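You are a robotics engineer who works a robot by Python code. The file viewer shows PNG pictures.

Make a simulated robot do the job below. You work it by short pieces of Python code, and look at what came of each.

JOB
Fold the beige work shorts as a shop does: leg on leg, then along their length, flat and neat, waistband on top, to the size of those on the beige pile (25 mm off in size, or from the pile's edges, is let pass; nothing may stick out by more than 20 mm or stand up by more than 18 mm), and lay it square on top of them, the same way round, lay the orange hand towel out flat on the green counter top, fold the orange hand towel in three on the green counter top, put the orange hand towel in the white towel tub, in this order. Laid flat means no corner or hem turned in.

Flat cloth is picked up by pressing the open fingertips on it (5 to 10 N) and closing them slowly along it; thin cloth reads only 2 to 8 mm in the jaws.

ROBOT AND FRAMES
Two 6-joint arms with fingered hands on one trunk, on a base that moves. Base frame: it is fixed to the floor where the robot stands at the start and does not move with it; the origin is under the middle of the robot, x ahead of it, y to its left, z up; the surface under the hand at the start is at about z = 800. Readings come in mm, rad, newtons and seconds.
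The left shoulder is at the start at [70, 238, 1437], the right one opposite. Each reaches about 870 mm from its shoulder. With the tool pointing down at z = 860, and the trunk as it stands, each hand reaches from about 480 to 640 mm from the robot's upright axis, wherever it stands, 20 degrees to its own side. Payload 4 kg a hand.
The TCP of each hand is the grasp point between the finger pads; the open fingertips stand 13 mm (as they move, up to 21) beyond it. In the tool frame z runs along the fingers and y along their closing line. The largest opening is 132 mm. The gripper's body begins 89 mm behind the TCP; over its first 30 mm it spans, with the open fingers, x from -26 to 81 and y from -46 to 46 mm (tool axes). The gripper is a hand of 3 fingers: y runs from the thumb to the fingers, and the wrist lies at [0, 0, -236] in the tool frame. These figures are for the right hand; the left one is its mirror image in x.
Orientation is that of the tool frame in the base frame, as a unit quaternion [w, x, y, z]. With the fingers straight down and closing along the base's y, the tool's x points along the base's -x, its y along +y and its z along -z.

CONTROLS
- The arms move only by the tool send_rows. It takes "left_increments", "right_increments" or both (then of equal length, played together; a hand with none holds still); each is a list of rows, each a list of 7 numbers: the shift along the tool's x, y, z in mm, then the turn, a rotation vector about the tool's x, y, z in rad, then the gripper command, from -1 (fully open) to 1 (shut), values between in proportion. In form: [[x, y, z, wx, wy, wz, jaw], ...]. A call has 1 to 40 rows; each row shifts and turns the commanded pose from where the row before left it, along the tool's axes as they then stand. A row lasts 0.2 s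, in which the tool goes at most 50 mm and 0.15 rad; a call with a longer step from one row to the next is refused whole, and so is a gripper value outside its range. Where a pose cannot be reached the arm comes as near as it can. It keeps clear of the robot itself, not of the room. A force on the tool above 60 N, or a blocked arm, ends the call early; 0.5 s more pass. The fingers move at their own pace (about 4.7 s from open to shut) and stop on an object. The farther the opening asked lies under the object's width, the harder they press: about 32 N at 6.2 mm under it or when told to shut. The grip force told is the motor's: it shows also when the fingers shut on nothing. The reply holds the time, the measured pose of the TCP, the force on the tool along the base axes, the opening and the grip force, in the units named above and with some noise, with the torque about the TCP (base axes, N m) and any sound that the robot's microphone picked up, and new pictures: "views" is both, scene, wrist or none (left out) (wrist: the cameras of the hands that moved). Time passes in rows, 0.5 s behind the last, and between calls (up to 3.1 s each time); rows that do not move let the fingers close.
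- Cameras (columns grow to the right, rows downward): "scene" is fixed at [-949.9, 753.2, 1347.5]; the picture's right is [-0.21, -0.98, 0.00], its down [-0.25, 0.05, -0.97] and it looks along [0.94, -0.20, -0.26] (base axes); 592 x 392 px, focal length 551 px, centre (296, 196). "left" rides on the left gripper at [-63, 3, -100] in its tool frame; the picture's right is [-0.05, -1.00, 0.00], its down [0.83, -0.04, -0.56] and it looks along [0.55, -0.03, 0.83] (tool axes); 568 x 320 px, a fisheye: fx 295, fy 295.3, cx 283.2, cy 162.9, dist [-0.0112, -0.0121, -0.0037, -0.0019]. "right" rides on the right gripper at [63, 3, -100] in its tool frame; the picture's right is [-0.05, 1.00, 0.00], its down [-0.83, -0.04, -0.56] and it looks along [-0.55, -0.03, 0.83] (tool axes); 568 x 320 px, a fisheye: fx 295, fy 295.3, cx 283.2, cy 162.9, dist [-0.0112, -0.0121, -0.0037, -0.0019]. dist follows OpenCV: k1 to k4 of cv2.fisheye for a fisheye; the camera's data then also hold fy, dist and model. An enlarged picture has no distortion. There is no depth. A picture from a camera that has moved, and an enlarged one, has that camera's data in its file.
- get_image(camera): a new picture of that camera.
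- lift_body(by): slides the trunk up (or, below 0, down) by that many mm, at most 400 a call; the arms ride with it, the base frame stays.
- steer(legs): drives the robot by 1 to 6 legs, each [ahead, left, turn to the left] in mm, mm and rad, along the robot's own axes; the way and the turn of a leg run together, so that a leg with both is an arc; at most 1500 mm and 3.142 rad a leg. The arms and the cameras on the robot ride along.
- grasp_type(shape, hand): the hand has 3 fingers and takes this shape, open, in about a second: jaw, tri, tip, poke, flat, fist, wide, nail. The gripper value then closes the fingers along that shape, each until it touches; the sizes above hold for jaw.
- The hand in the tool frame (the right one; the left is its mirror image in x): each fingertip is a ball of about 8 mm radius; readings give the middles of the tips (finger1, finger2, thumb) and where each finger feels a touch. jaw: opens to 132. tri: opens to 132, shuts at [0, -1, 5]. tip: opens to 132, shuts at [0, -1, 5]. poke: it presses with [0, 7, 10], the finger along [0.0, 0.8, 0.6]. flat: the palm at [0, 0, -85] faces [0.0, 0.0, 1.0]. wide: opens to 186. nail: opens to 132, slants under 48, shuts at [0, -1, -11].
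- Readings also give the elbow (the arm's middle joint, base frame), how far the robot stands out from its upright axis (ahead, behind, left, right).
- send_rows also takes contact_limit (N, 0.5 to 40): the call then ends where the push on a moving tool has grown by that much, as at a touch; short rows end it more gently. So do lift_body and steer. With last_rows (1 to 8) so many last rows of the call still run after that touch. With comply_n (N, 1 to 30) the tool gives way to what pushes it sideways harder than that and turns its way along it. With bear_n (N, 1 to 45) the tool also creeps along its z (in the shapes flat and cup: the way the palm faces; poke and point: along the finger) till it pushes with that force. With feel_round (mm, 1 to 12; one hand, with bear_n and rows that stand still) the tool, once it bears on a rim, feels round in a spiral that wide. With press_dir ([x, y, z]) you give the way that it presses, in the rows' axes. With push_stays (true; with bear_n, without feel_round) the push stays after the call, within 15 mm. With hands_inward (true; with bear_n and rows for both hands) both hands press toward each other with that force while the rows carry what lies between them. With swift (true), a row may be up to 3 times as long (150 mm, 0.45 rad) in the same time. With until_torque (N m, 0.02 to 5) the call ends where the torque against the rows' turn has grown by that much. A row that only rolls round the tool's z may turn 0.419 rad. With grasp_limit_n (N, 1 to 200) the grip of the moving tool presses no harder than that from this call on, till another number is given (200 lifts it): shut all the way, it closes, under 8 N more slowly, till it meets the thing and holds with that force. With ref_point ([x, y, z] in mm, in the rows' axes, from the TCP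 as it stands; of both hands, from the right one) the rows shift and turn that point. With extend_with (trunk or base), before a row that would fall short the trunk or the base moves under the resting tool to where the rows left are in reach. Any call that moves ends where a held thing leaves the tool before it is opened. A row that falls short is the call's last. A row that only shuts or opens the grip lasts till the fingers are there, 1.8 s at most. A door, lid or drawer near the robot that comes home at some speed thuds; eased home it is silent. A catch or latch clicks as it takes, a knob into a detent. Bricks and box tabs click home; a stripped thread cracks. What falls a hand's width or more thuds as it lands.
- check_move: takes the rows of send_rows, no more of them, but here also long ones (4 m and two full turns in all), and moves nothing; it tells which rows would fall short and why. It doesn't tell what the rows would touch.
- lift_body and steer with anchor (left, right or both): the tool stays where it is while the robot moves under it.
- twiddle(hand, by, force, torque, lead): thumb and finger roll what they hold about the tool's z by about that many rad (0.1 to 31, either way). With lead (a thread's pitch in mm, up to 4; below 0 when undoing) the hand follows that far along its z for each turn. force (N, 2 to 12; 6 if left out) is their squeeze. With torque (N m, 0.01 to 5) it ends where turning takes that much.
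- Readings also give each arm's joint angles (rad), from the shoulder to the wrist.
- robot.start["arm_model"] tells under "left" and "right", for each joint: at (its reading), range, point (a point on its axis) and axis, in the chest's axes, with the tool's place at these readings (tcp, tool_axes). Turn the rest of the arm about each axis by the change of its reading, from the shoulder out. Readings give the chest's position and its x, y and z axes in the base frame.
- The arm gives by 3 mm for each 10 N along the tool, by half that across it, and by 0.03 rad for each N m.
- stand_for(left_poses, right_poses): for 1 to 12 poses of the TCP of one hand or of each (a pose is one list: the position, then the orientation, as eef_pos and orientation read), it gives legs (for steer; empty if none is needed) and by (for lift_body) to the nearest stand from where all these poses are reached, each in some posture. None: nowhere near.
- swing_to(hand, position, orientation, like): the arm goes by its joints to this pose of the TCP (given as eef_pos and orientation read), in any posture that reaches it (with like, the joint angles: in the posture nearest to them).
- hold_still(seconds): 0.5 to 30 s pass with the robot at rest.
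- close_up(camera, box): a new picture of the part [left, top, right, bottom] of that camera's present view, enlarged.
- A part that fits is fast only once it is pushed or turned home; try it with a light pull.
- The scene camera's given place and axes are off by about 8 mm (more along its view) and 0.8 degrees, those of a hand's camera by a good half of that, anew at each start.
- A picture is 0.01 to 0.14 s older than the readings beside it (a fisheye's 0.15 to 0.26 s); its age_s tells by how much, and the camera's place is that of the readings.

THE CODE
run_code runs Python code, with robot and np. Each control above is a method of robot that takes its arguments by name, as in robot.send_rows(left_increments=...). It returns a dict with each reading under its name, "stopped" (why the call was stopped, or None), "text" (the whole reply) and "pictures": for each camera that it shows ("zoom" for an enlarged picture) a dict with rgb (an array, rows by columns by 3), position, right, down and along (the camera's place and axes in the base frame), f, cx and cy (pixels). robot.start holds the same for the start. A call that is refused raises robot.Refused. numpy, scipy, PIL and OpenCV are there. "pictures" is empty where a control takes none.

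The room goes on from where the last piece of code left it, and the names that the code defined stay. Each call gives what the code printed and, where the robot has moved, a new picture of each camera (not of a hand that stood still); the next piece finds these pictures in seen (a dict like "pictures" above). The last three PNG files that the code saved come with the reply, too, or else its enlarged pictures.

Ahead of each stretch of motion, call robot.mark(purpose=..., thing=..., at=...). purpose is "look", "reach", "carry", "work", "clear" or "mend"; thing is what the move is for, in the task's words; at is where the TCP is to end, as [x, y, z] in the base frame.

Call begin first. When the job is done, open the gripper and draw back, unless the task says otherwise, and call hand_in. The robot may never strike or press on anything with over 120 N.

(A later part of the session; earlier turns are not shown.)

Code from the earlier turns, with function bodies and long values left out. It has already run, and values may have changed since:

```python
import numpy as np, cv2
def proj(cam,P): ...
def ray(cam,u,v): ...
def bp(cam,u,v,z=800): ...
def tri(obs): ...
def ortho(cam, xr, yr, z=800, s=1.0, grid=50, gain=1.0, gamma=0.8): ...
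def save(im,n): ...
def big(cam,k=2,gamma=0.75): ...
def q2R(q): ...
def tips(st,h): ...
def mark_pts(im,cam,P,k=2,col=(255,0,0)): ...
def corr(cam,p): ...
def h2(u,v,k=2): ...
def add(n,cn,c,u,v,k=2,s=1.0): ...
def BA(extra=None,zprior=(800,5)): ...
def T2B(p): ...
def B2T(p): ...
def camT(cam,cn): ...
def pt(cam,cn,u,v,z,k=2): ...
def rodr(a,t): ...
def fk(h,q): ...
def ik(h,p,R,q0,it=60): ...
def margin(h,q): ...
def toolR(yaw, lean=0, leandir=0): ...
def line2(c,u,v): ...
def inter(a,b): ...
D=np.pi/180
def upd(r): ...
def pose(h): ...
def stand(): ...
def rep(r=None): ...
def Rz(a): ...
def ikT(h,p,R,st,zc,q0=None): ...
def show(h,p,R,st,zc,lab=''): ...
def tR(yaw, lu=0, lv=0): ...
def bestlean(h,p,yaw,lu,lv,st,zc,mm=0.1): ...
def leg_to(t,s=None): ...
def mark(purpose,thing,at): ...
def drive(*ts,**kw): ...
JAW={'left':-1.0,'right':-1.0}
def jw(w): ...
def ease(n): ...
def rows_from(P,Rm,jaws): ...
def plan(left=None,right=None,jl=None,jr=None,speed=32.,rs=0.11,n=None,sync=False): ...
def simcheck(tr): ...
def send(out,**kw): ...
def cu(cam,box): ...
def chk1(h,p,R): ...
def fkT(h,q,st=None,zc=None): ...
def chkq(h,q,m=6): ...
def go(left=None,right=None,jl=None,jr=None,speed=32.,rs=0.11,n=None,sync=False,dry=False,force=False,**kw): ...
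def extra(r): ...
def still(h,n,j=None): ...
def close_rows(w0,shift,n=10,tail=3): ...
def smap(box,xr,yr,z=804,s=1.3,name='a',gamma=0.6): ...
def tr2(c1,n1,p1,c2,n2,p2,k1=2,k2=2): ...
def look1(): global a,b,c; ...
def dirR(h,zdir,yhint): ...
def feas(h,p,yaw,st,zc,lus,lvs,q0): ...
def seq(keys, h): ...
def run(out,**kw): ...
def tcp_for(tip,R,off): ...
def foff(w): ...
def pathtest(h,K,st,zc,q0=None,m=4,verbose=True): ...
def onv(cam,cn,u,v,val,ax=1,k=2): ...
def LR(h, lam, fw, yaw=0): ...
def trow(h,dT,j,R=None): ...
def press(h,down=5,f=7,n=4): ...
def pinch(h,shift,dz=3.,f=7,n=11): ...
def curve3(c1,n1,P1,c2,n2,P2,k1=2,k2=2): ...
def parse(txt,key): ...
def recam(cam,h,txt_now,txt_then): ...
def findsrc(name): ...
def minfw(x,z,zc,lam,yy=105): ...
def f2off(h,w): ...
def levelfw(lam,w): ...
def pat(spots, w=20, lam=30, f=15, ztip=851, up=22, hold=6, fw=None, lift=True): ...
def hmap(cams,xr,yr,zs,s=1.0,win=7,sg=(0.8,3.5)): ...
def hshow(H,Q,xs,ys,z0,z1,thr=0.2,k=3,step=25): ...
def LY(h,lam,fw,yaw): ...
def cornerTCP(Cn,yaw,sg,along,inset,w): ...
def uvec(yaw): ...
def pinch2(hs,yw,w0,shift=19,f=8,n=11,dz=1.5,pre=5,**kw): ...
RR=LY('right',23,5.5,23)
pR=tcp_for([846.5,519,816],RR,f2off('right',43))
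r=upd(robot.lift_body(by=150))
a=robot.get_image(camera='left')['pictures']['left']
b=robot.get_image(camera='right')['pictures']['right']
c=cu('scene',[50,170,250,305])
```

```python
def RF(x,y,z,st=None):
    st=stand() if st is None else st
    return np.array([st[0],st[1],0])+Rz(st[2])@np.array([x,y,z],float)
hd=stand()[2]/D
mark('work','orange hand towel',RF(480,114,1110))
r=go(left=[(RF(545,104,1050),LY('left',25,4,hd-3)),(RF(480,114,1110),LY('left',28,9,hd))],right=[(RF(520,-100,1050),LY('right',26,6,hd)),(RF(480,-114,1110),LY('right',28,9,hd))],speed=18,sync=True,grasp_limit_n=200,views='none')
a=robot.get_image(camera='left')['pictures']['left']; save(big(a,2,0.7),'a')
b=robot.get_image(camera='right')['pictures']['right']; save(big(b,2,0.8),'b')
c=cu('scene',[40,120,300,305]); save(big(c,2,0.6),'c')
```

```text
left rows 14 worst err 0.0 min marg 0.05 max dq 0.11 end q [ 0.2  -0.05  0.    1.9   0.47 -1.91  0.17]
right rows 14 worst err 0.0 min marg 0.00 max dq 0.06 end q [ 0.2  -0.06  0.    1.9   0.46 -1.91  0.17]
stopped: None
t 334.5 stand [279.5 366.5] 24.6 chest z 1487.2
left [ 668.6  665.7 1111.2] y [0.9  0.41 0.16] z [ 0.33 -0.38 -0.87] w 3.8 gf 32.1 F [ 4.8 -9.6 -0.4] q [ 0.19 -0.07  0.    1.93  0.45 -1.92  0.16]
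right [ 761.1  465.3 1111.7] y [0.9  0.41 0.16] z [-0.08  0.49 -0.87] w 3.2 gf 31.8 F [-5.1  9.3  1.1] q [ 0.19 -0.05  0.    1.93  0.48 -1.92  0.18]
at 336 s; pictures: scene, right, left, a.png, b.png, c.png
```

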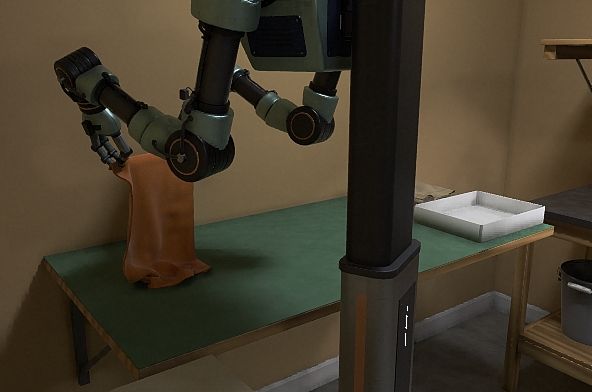

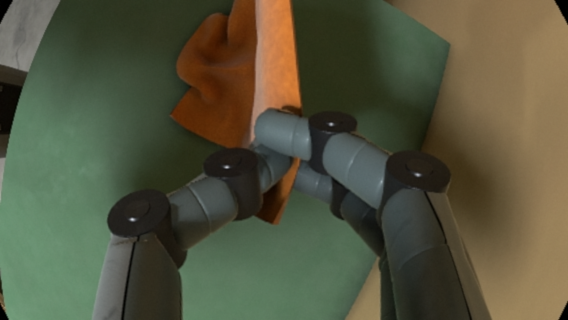

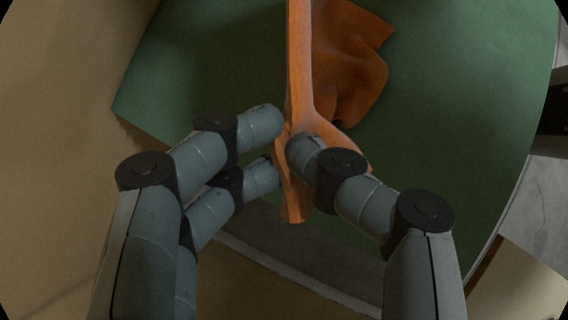

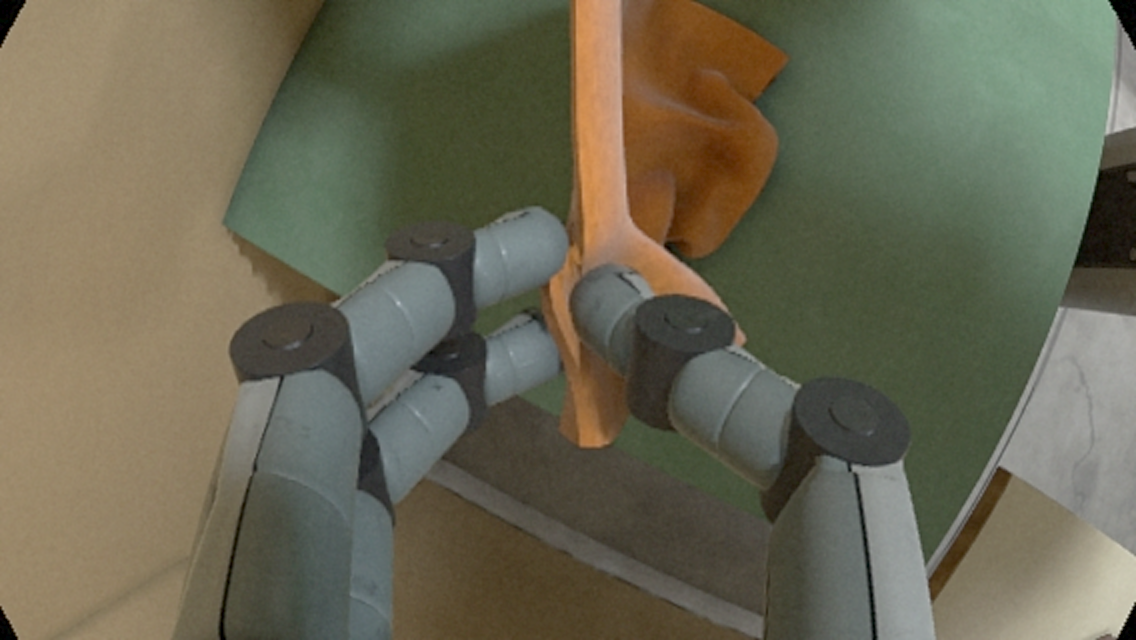

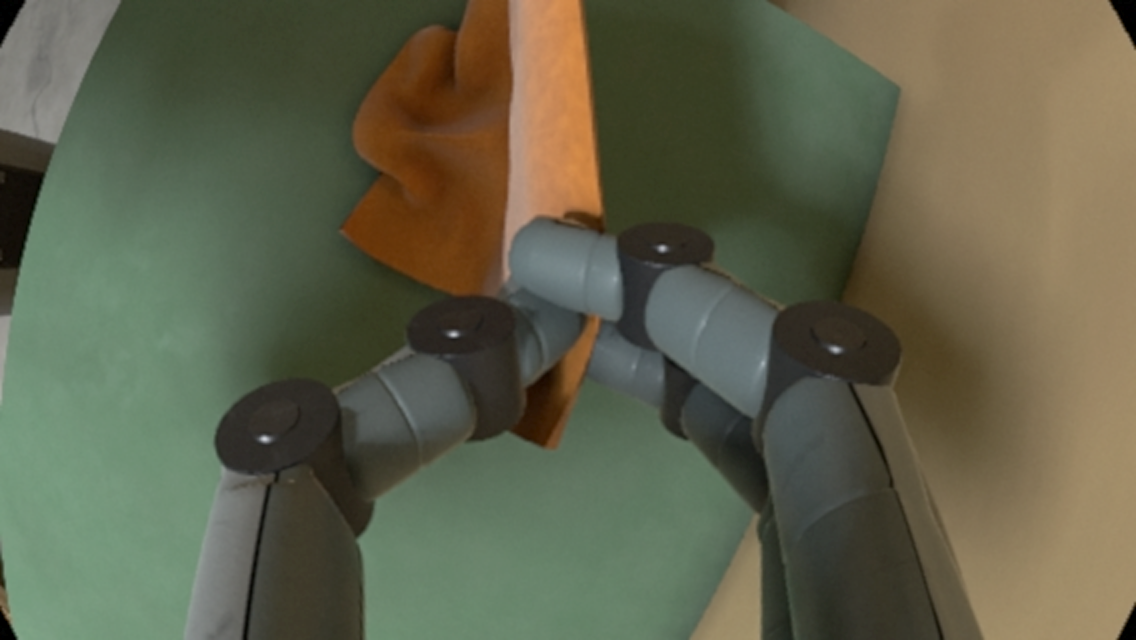

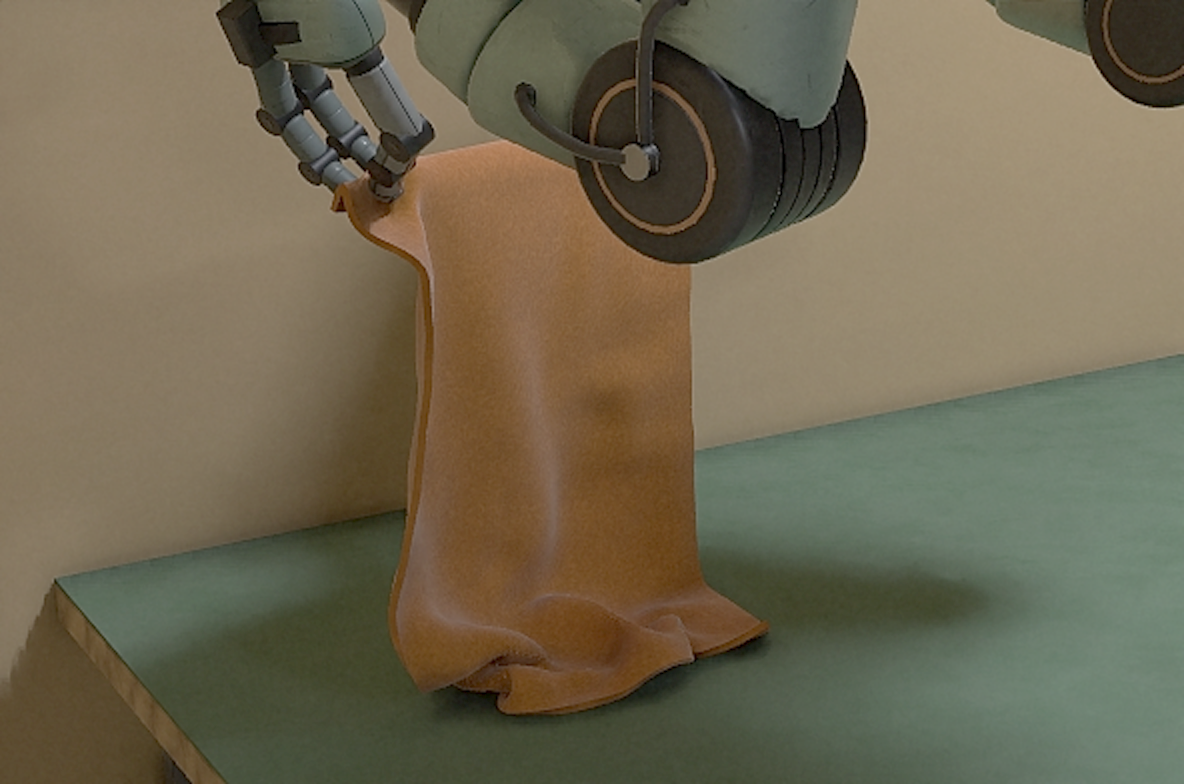

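```python
out={}
for h,sg in (('left',-1),('right',1)):
    d=Rz(stand()[2])@np.array([0,sg*3.5,0]); out[h]=[trow(h,d,1.0)]*2
r=send(out,views='none')
mark('work','orange hand towel',[290,160,1110])
r=drive([-190,50,0])
a=robot.get_image(camera='left')['pictures']['left']; save(big(a,2,0.7),'a')
b=robot.get_image(camera='right')['pictures']['right']; save(big(b,2,0.8),'b')
c=cu('scene',[230,100,560,392]); save(big(c,2,0.6),'c')
```

```text
stopped: None
t 340.8 stand [-185.7   43.9] 1.3 chest z 1487.2
left [ 295.2  156.2 1110.9] y [0.99 0.01 0.16] z [ 0.15 -0.47 -0.87] w 3.8 gf 32.0 F [-0.2 -2.4 -0.3] q [ 0.19 -0.09  0.    1.92  0.42 -1.93  0.15]
right [ 298.6  -57.6 1111.1] y [0.99 0.01 0.16] z [ 0.13  0.47 -0.87] w 2.9 gf 32.3 F [-0.6  2.6  0.6] q [ 0.19 -0.07  0.    1.93  0.45 -1.92  0.17]
at 341 s; pictures: scene, right, left, a.png, b.png, c.png
```

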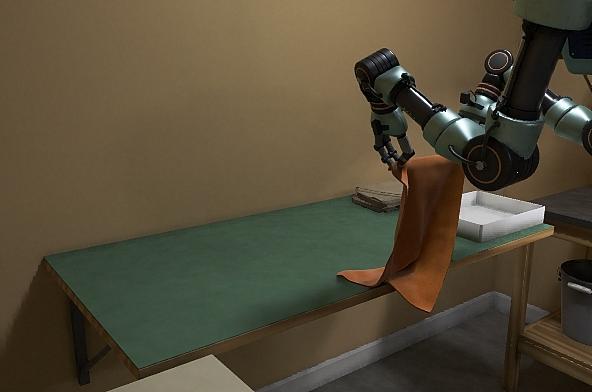

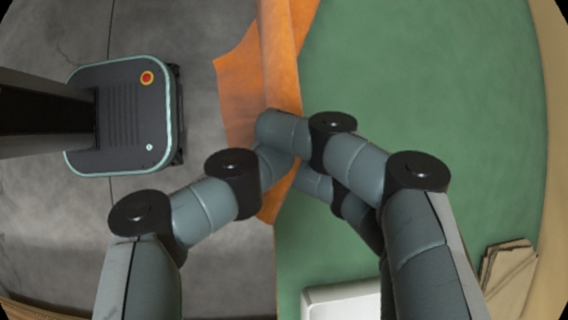

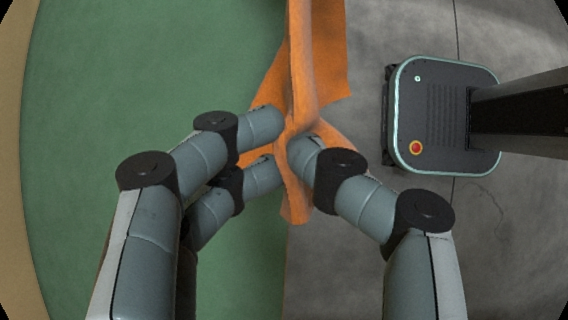

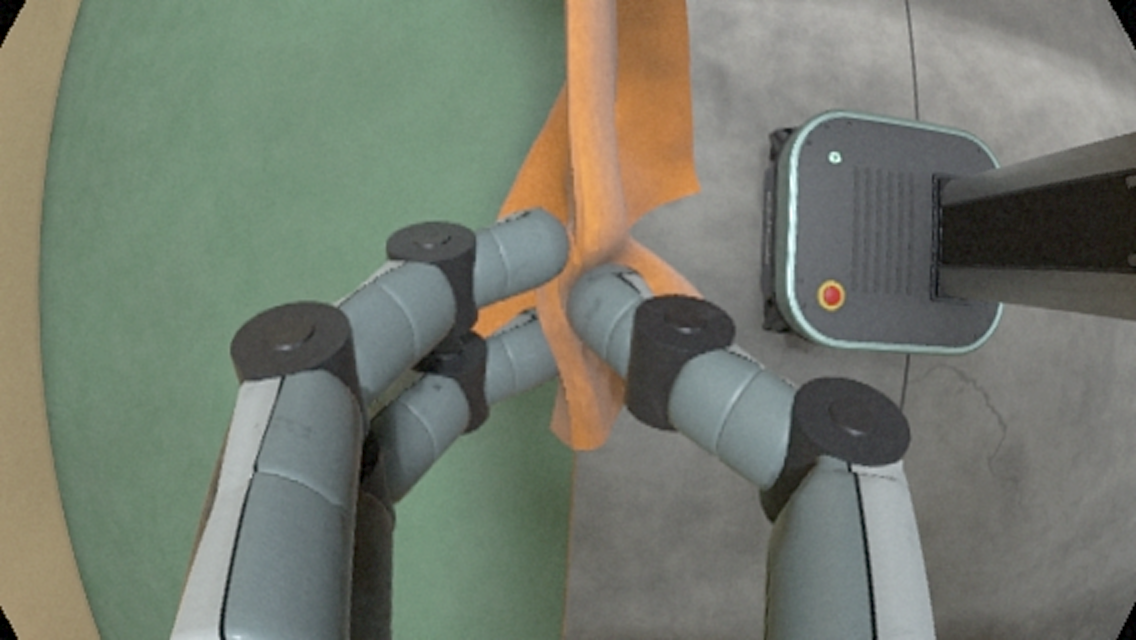

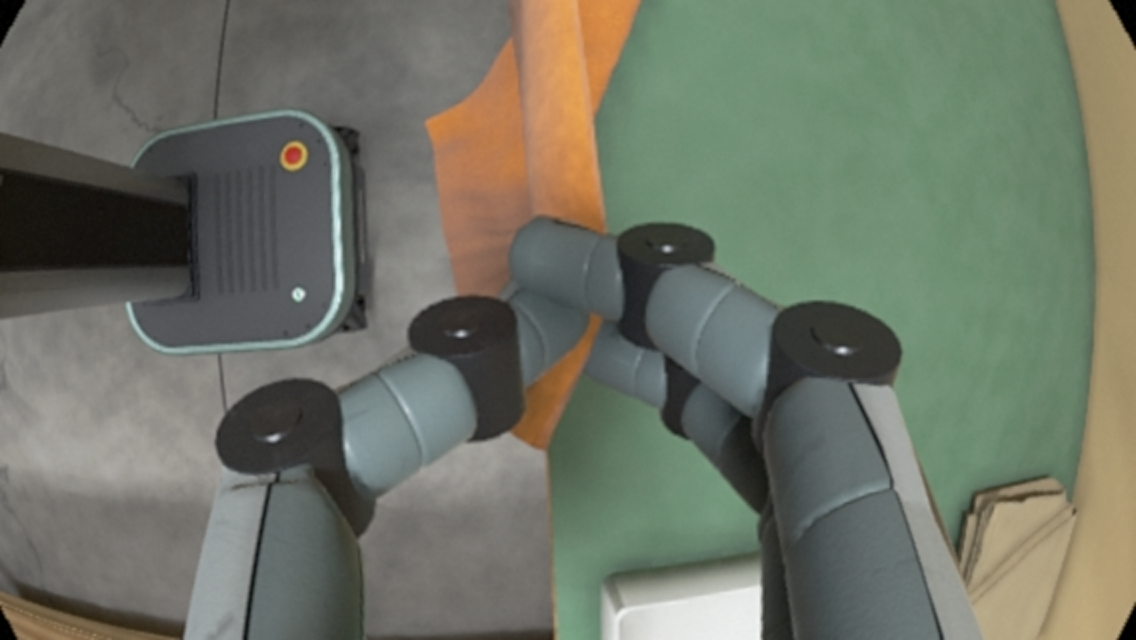

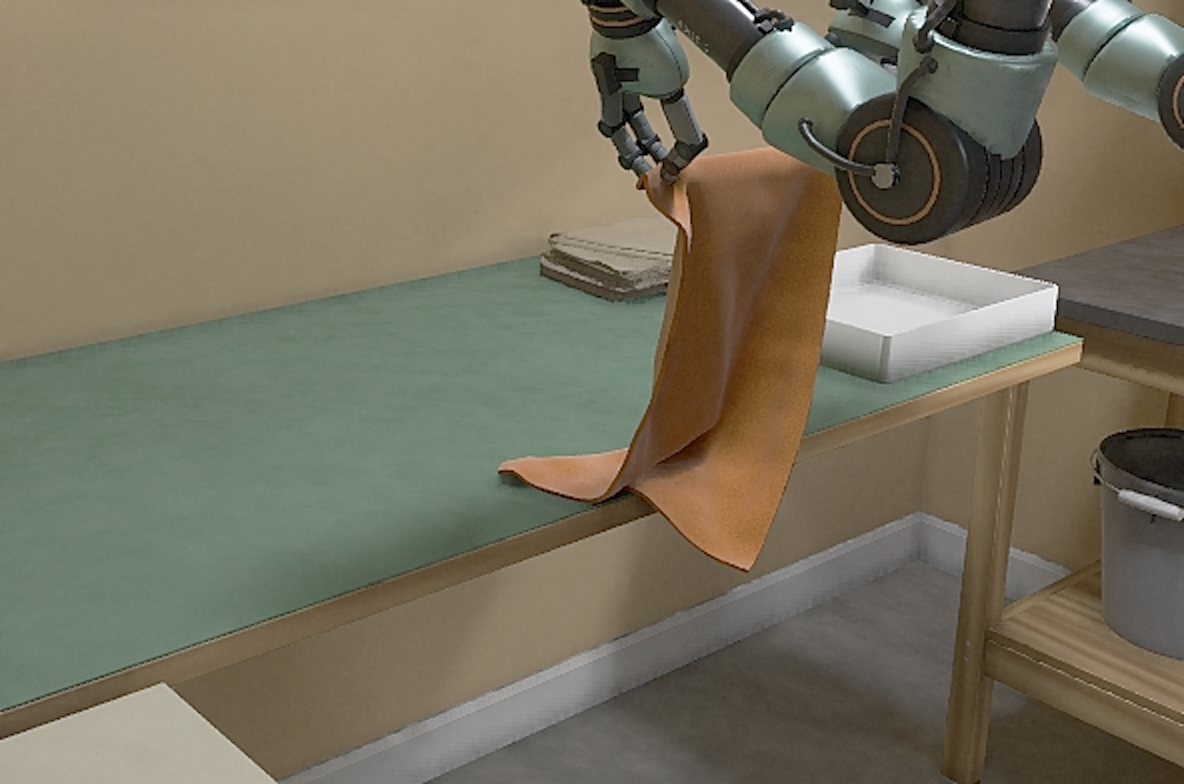

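```python
print(pt(a,'left',1080,450,0),pt(b,'right',30,420,0))
mark('work','orange hand towel',[185,157,1110])
r=drive([-300,50,0])
r=upd(robot.hold_still(seconds=1.0))
a=robot.get_image(camera='left')['pictures']['left']; save(big(a,2,0.7),'a')
b=robot.get_image(camera='right')['pictures']['right']; save(big(b,2,0.8),'b')
c=cu('scene',[290,120,592,392]); save(big(c,2,0.6),'c')
```

```text
[-954.5  502.7    0. ] [-1037.7  -353.1     0. ]
stopped: None
t 343.3 stand [-300.6   51.1] -0.6 chest z 1487.2
left [ 180.2  150.9 1110.8] y [ 0.99 -0.01  0.16] z [ 0.14 -0.47 -0.87] w 3.8 gf 28.5 F [ 0.  -1.7 -0.9] q [ 0.19 -0.1   0.    1.92  0.42 -1.92  0.15]
right [ 178.7  -62.1 1111.2] y [ 0.99 -0.01  0.16] z [ 0.15  0.47 -0.87] w 2.9 gf 32.2 F [-0.5  1.5  0.4] q [ 0.19 -0.07  0.    1.93  0.45 -1.92  0.17]
at 346 s; pictures: scene, right, left, a.png, b.png, c.png
```

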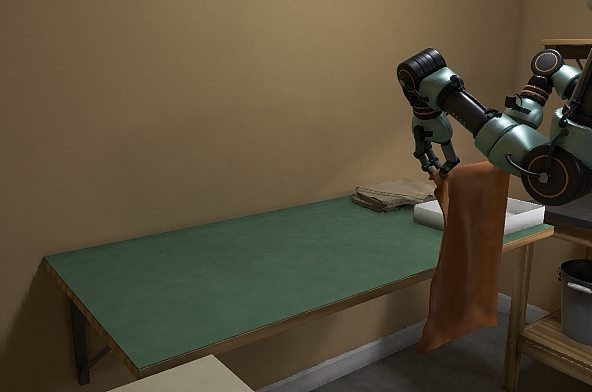

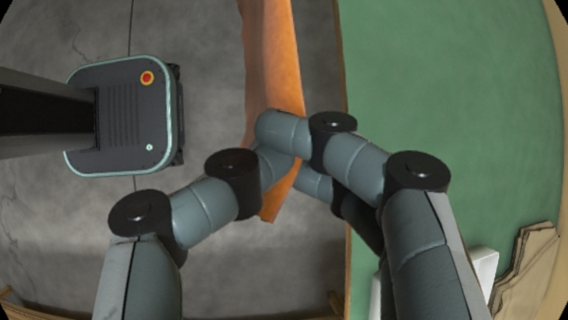

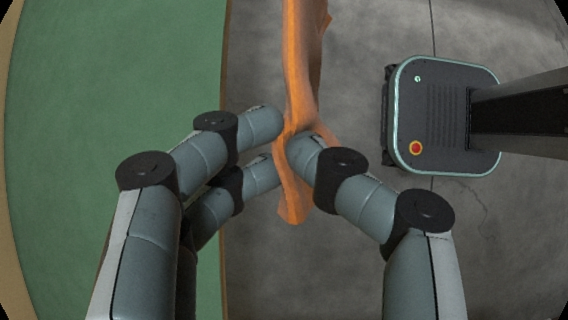

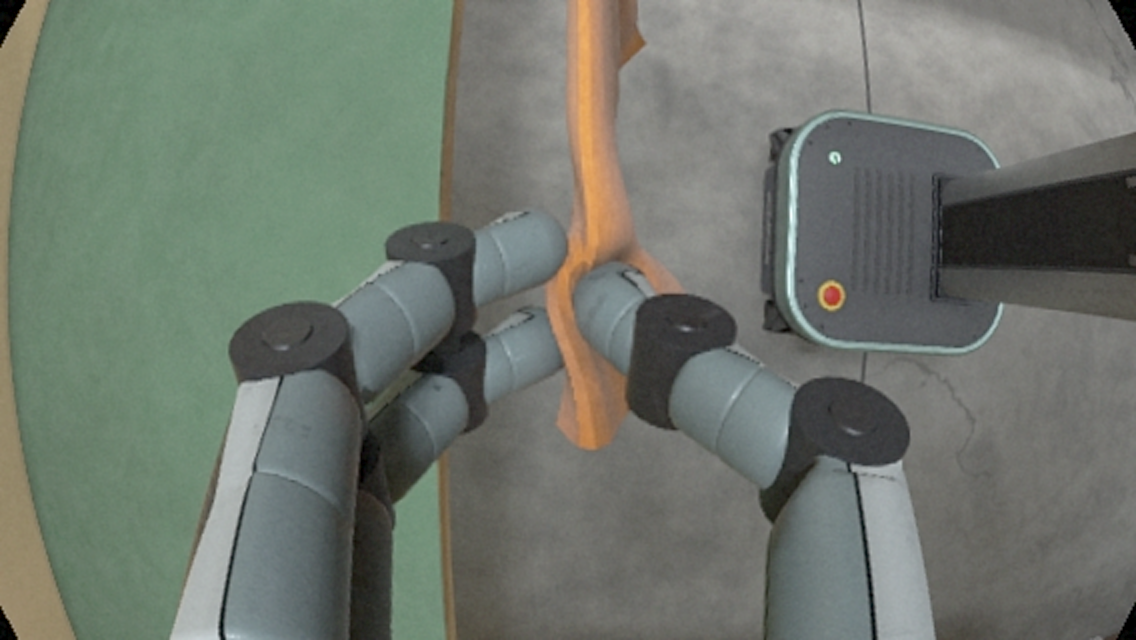

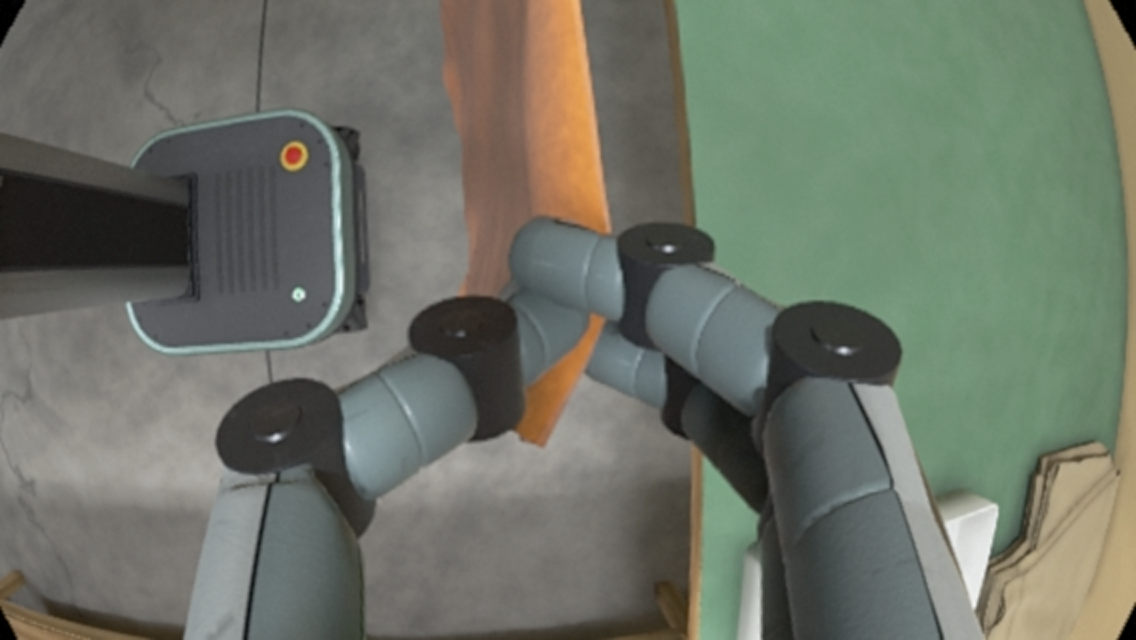

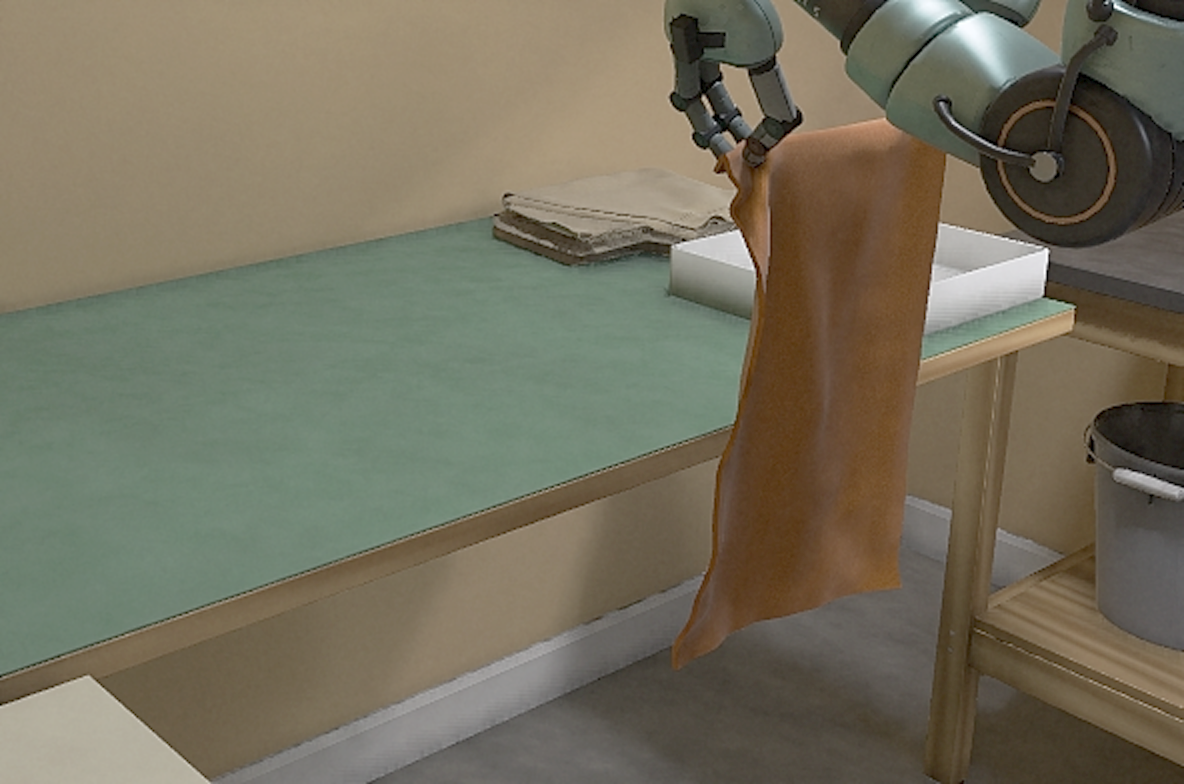

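```python
print('BL',onv(c,'scene',676,668,180,ax=0),onv(c,'scene',676,668,200))
print('BR',tr2(c,'scene',(901,588),a,'left',(646,43)),onv(c,'scene',901,588,-90))
```

```text
BL [180.  194.  699.8] [175.1 200.  704.2]
BR (array([170.7, -83.3, 685.6]), 4.6) [169.5 -90.  684.5]
at 346 s; pictures: none, as the robot has not moved
```

```python
mark('work','orange hand towel',[785,151,862])
r=upd(robot.lift_body(by=-140))
hd=stand()[2]/D
r=go(left=[(RF(590,106.5,866),LY('left',25,5,hd))],right=[(RF(590,-106.5,866),LY('right',25,5,hd))],speed=22,sync=True,views='none')
r=drive([198,50,0],contact_limit=15)
a=robot.get_image(camera='left')['pictures']['left']; save(big(a,2,0.7),'a')
b=robot.get_image(camera='right')['pictures']['right']; save(big(b,2,0.8),'b')
c=cu('scene',[215,170,435,316]); save(big(c,2,0.6),'c')
```

```text
left rows 10 worst err 0.0 min marg 0.06 max dq 0.12 end q [ 0.53 -0.06  0.    1.11  0.38 -1.54  0.02]
right rows 10 worst err 0.0 min marg 0.07 max dq 0.12 end q [ 0.53 -0.07  0.    1.11  0.38 -1.54  0.02]
stopped: None
t 351.1 stand [-300.3   51.2] -0.6 chest z 1347.0
left [292.  151.3 863.8] y [ 1.   -0.01  0.09] z [ 0.07 -0.42 -0.9 ] w 2.9 gf 32.1 F [-0.4 -2.5 -0.7] q [ 0.51 -0.07  0.    1.14  0.38 -1.56  0.02]
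right [289.5 -61.5 865. ] y [ 1.   -0.01  0.09] z [ 0.08  0.42 -0.9 ] w 2.9 gf 31.8 F [-0.4  2.   0.8] q [ 0.5  -0.06  0.    1.16  0.38 -1.56  0.03]
stopped: None
t 361.5 stand [205.6  49.6] -0.3 chest z 1347.0
left [794.1 148.8 864.5] y [ 1.   -0.01  0.09] z [ 0.07 -0.42 -0.9 ] w 2.9 gf 32.0 F [-0.2 -2.1  0. ] q [ 0.51 -0.07  0.    1.15  0.38 -1.56  0.02]
right [792.  -64.1 865.5] y [ 1.   -0.01  0.09] z [ 0.08  0.42 -0.9 ] w 2.9 gf 32.1 F [-0.4  2.   0.5] q [ 0.5  -0.06  0.    1.17  0.38 -1.56  0.03]
at 362 s; pictures: scene, right, left, a.png, b.png, c.png
```

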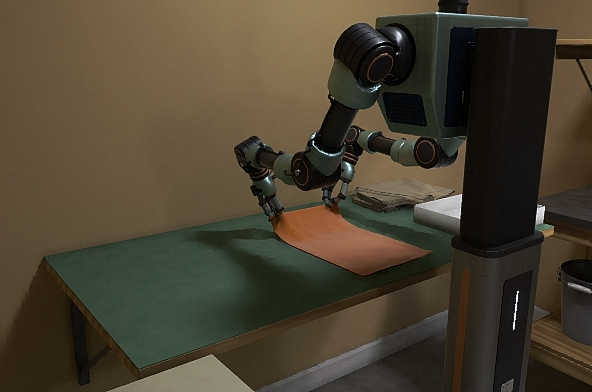

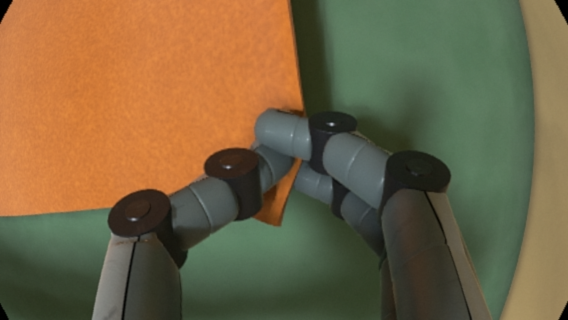

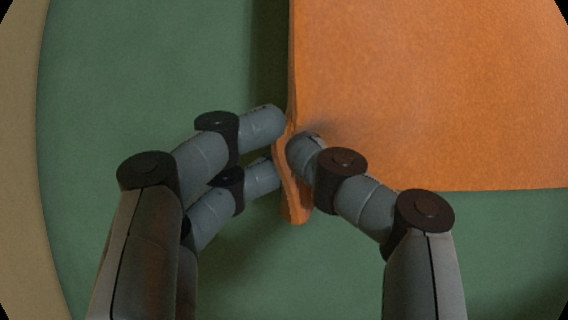

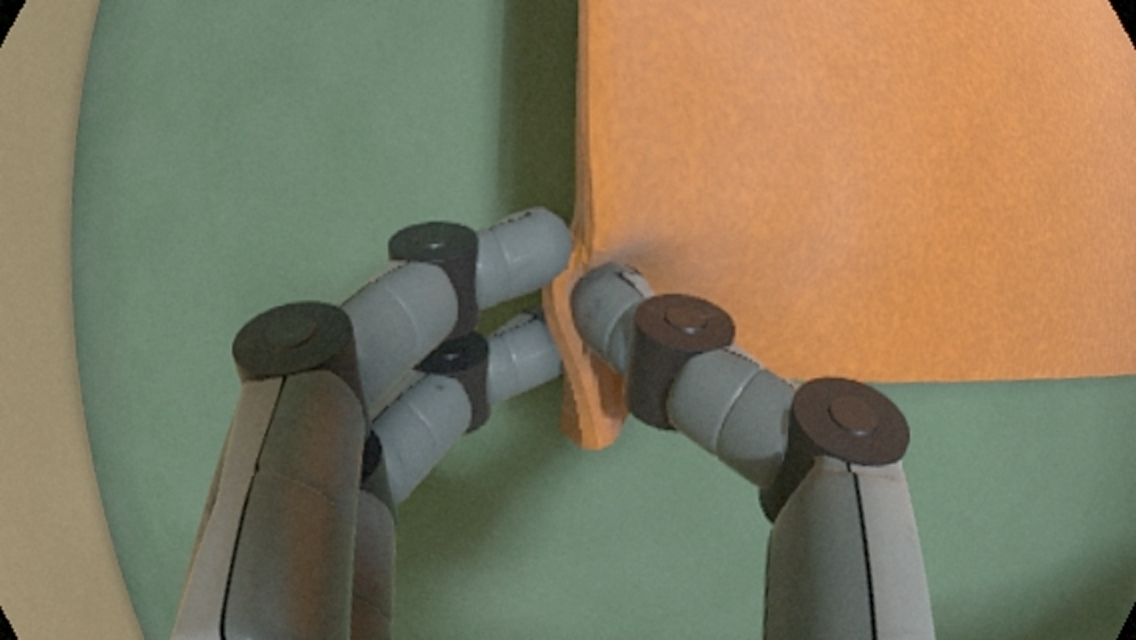

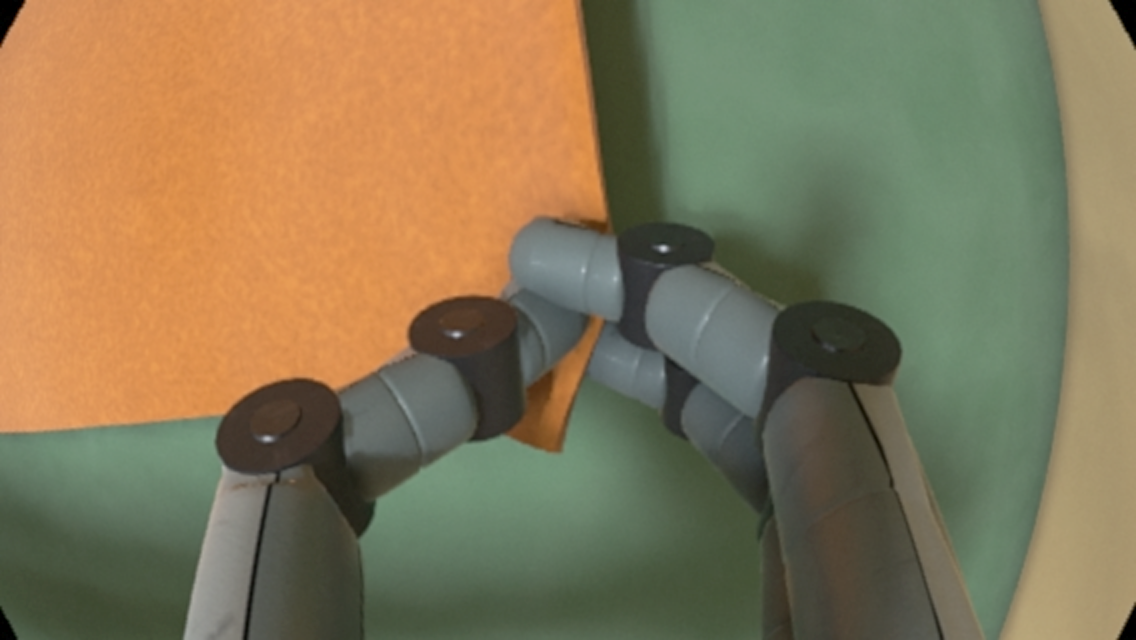

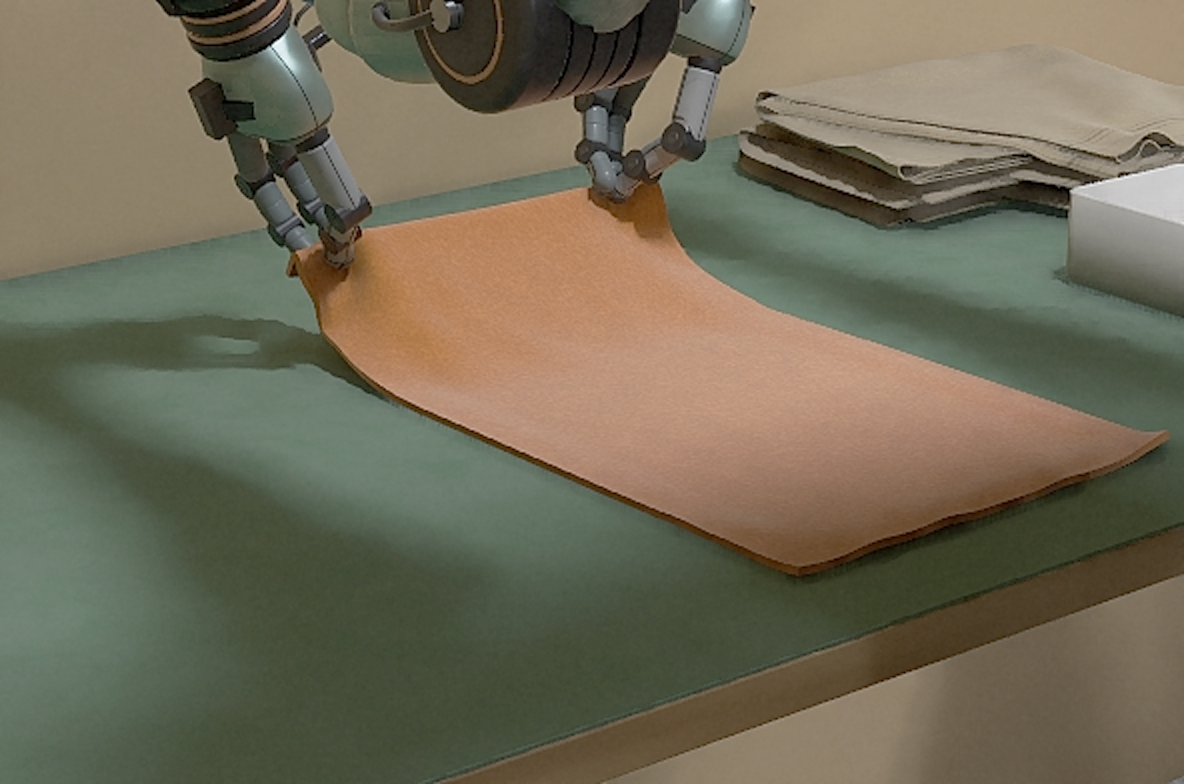

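```python
mark('work','orange hand towel',[814,149,824])
pl,pr=pose('left')[0],pose('right')[0]
r=go(left=[((814,pl[1]-0.5,824),LR('left',25,3))],right=[((813,pr[1]+0.5,824),LR('right',25,3))],speed=10,sync=True,views='none')
mark('clear','orange hand towel',[800,168,905])
out={}
for h in ('left','right'):
    p,R=pose(h); sg=1 if h=='left' else -1
    out[h]=seq([(p+[2,0,0],None,10,1),(p+[14,0,2],None,34,4),(p+[16,0,12],None,40,1),(p+[12,sg*5,40],None,44,2),(p+[-5,sg*14,72],None,44,2),(p+[-14,sg*18,82],None,44,2)],h)
r=run(out,views='none')
a=robot.get_image(camera='left')['pictures']['left']; save(big(a,2,0.7),'a')
b=robot.get_image(camera='right')['pictures']['right']; save(big(b,2,0.8),'b')
c=cu('scene',[245,180,445,300]); save(big(c,2,0.6),'c')
```

```text
left rows 6 worst err 0.0 min marg 0.08 max dq 0.10 end q [ 0.67 -0.06  0.    0.74  0.4  -1.36 -0.04]
right rows 6 worst err 0.0 min marg 0.09 max dq 0.10 end q [ 0.68 -0.05  0.    0.73  0.4  -1.37 -0.06]
stopped: None
t 363.1 stand [205.5  49.6] -0.3 chest z 1347.0
left [814.  148.3 824. ] y [1.   0.   0.05] z [ 0.05 -0.43 -0.9 ] w 2.6 gf 14.6 F [-0.1 -1.3  0.4] q [ 0.64 -0.06  0.    0.8   0.4  -1.39 -0.03]
right [812.8 -63.6 823.9] y [ 1.   -0.    0.06] z [ 0.05  0.42 -0.9 ] w 2.9 gf 31.9 F [-0.5  1.2  1.4] q [ 0.65 -0.05  0.    0.8   0.4  -1.39 -0.05]
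stopped: None
t 366.0 stand [205.5  49.6] -0.3 chest z 1347.0
left [800.1 166.  906. ] y [1.   0.   0.05] z [ 0.05 -0.42 -0.9 ] w 43.8 gf 0.0 F [-0.   0.2 -0.2] q [ 0.56 -0.03  0.    1.21  0.41 -1.68  0.08]
right [798.8 -81.6 905.8] y [ 1.   -0.    0.06] z [ 0.05  0.42 -0.9 ] w 42.3 gf 0.1 F [-0.1 -0.2  1.1] q [ 0.56 -0.03  0.    1.2   0.42 -1.69  0.06]
at 366 s; pictures: scene, right, left, a.png, b.png, c.png
```

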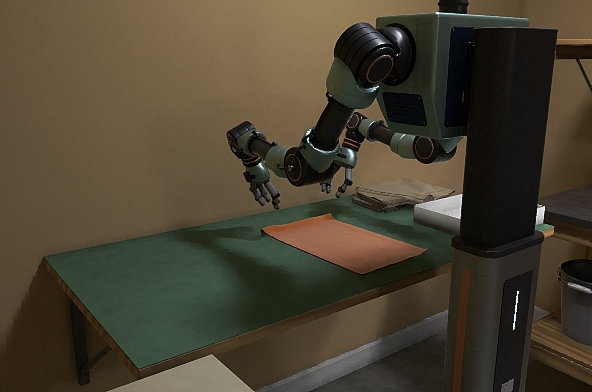

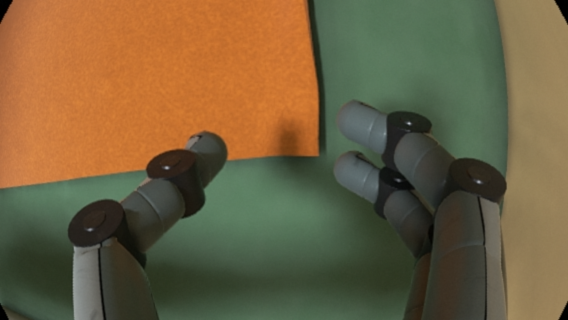

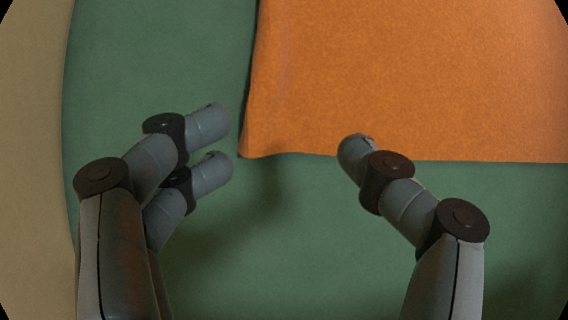

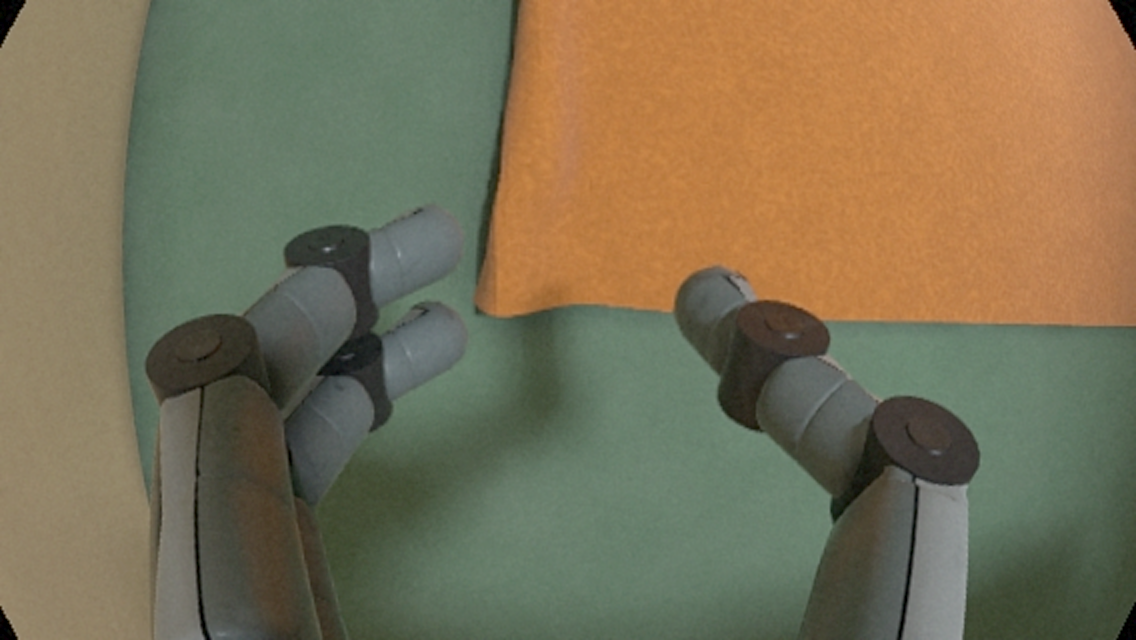

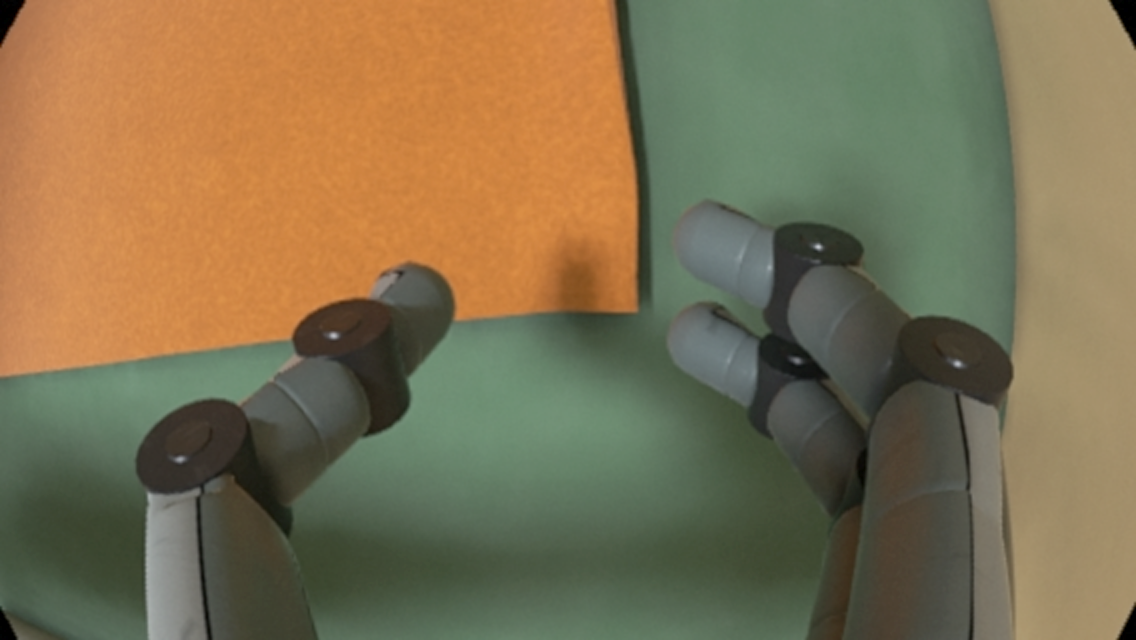

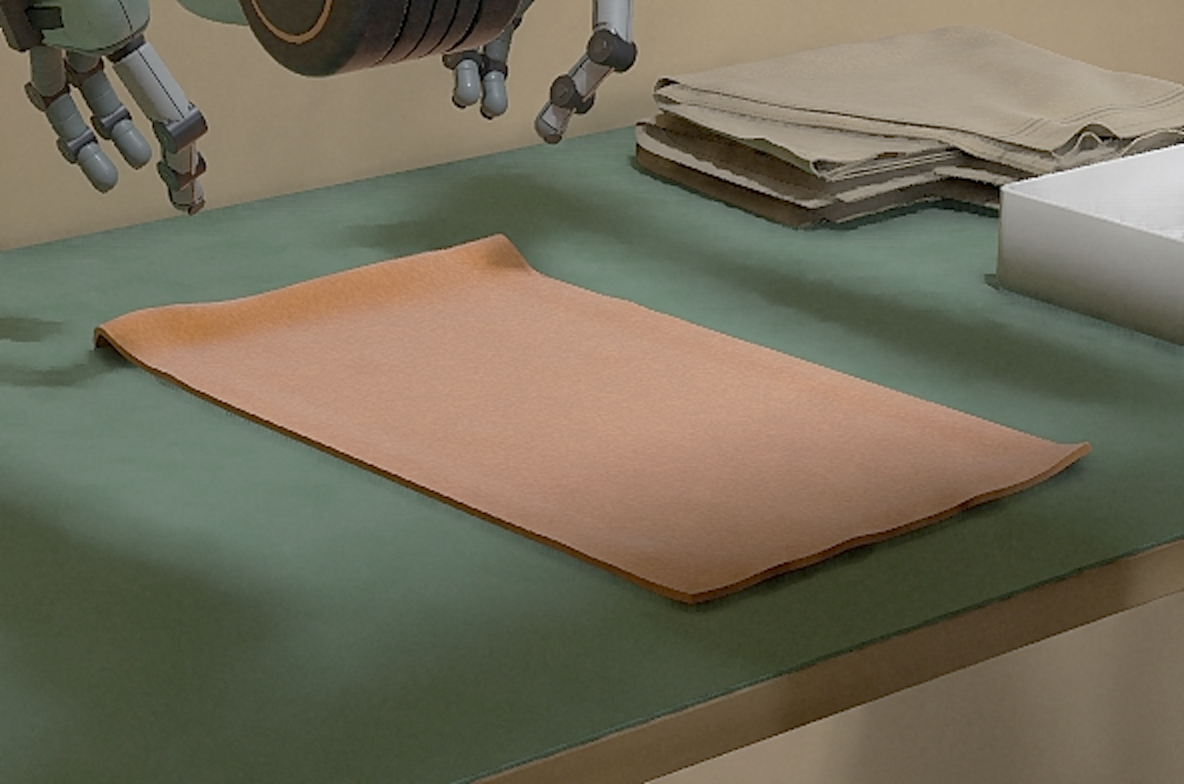

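```python
c2=cu('scene',[255,200,345,250]); save(big(c2,2,0.6),'a')
a2=cu('left',[150,0,400,170]); save(big(a2,2,0.7),'b')
b2=cu('right',[190,0,440,170]); save(big(b2,2,0.8),'c')
print('NL',pt(c,'scene',693,597,805),'NR',pt(c,'scene',1089,446,812),pt(c,'scene',1089,446,805))
print('FL',tr2(c,'scene',(96,345),a,'left',(476,312)),'FR',tr2(c,'scene',(502,235),b,'right',(637,312)))
print([pt(a,'left',*p,805) for p in [(600,307),(900,322),(1130,327)]],[pt(b,'right',*p,805) for p in [(500,317),(200,352),(5,376)]])
```

```text
NL [395.4 159.7 805. ] NR [ 406.4 -110.4  812. ] [ 418.8 -125.9  805. ]
FL (array([837.8, 177.9, 805. ]), 2.9) FR (array([825.2, -93.9, 821.1]), 2.2)
[array([792.7, 175.8, 805. ]), array([666.4, 174.4, 805. ]), array([489.2, 166.9, 805. ])] [array([777.9, -93.7, 805. ]), array([ 646.2, -101.3,  805. ]), array([ 484.4, -110. ,  805. ])]
at 366 s; pictures: a.png, b.png, c.png
```

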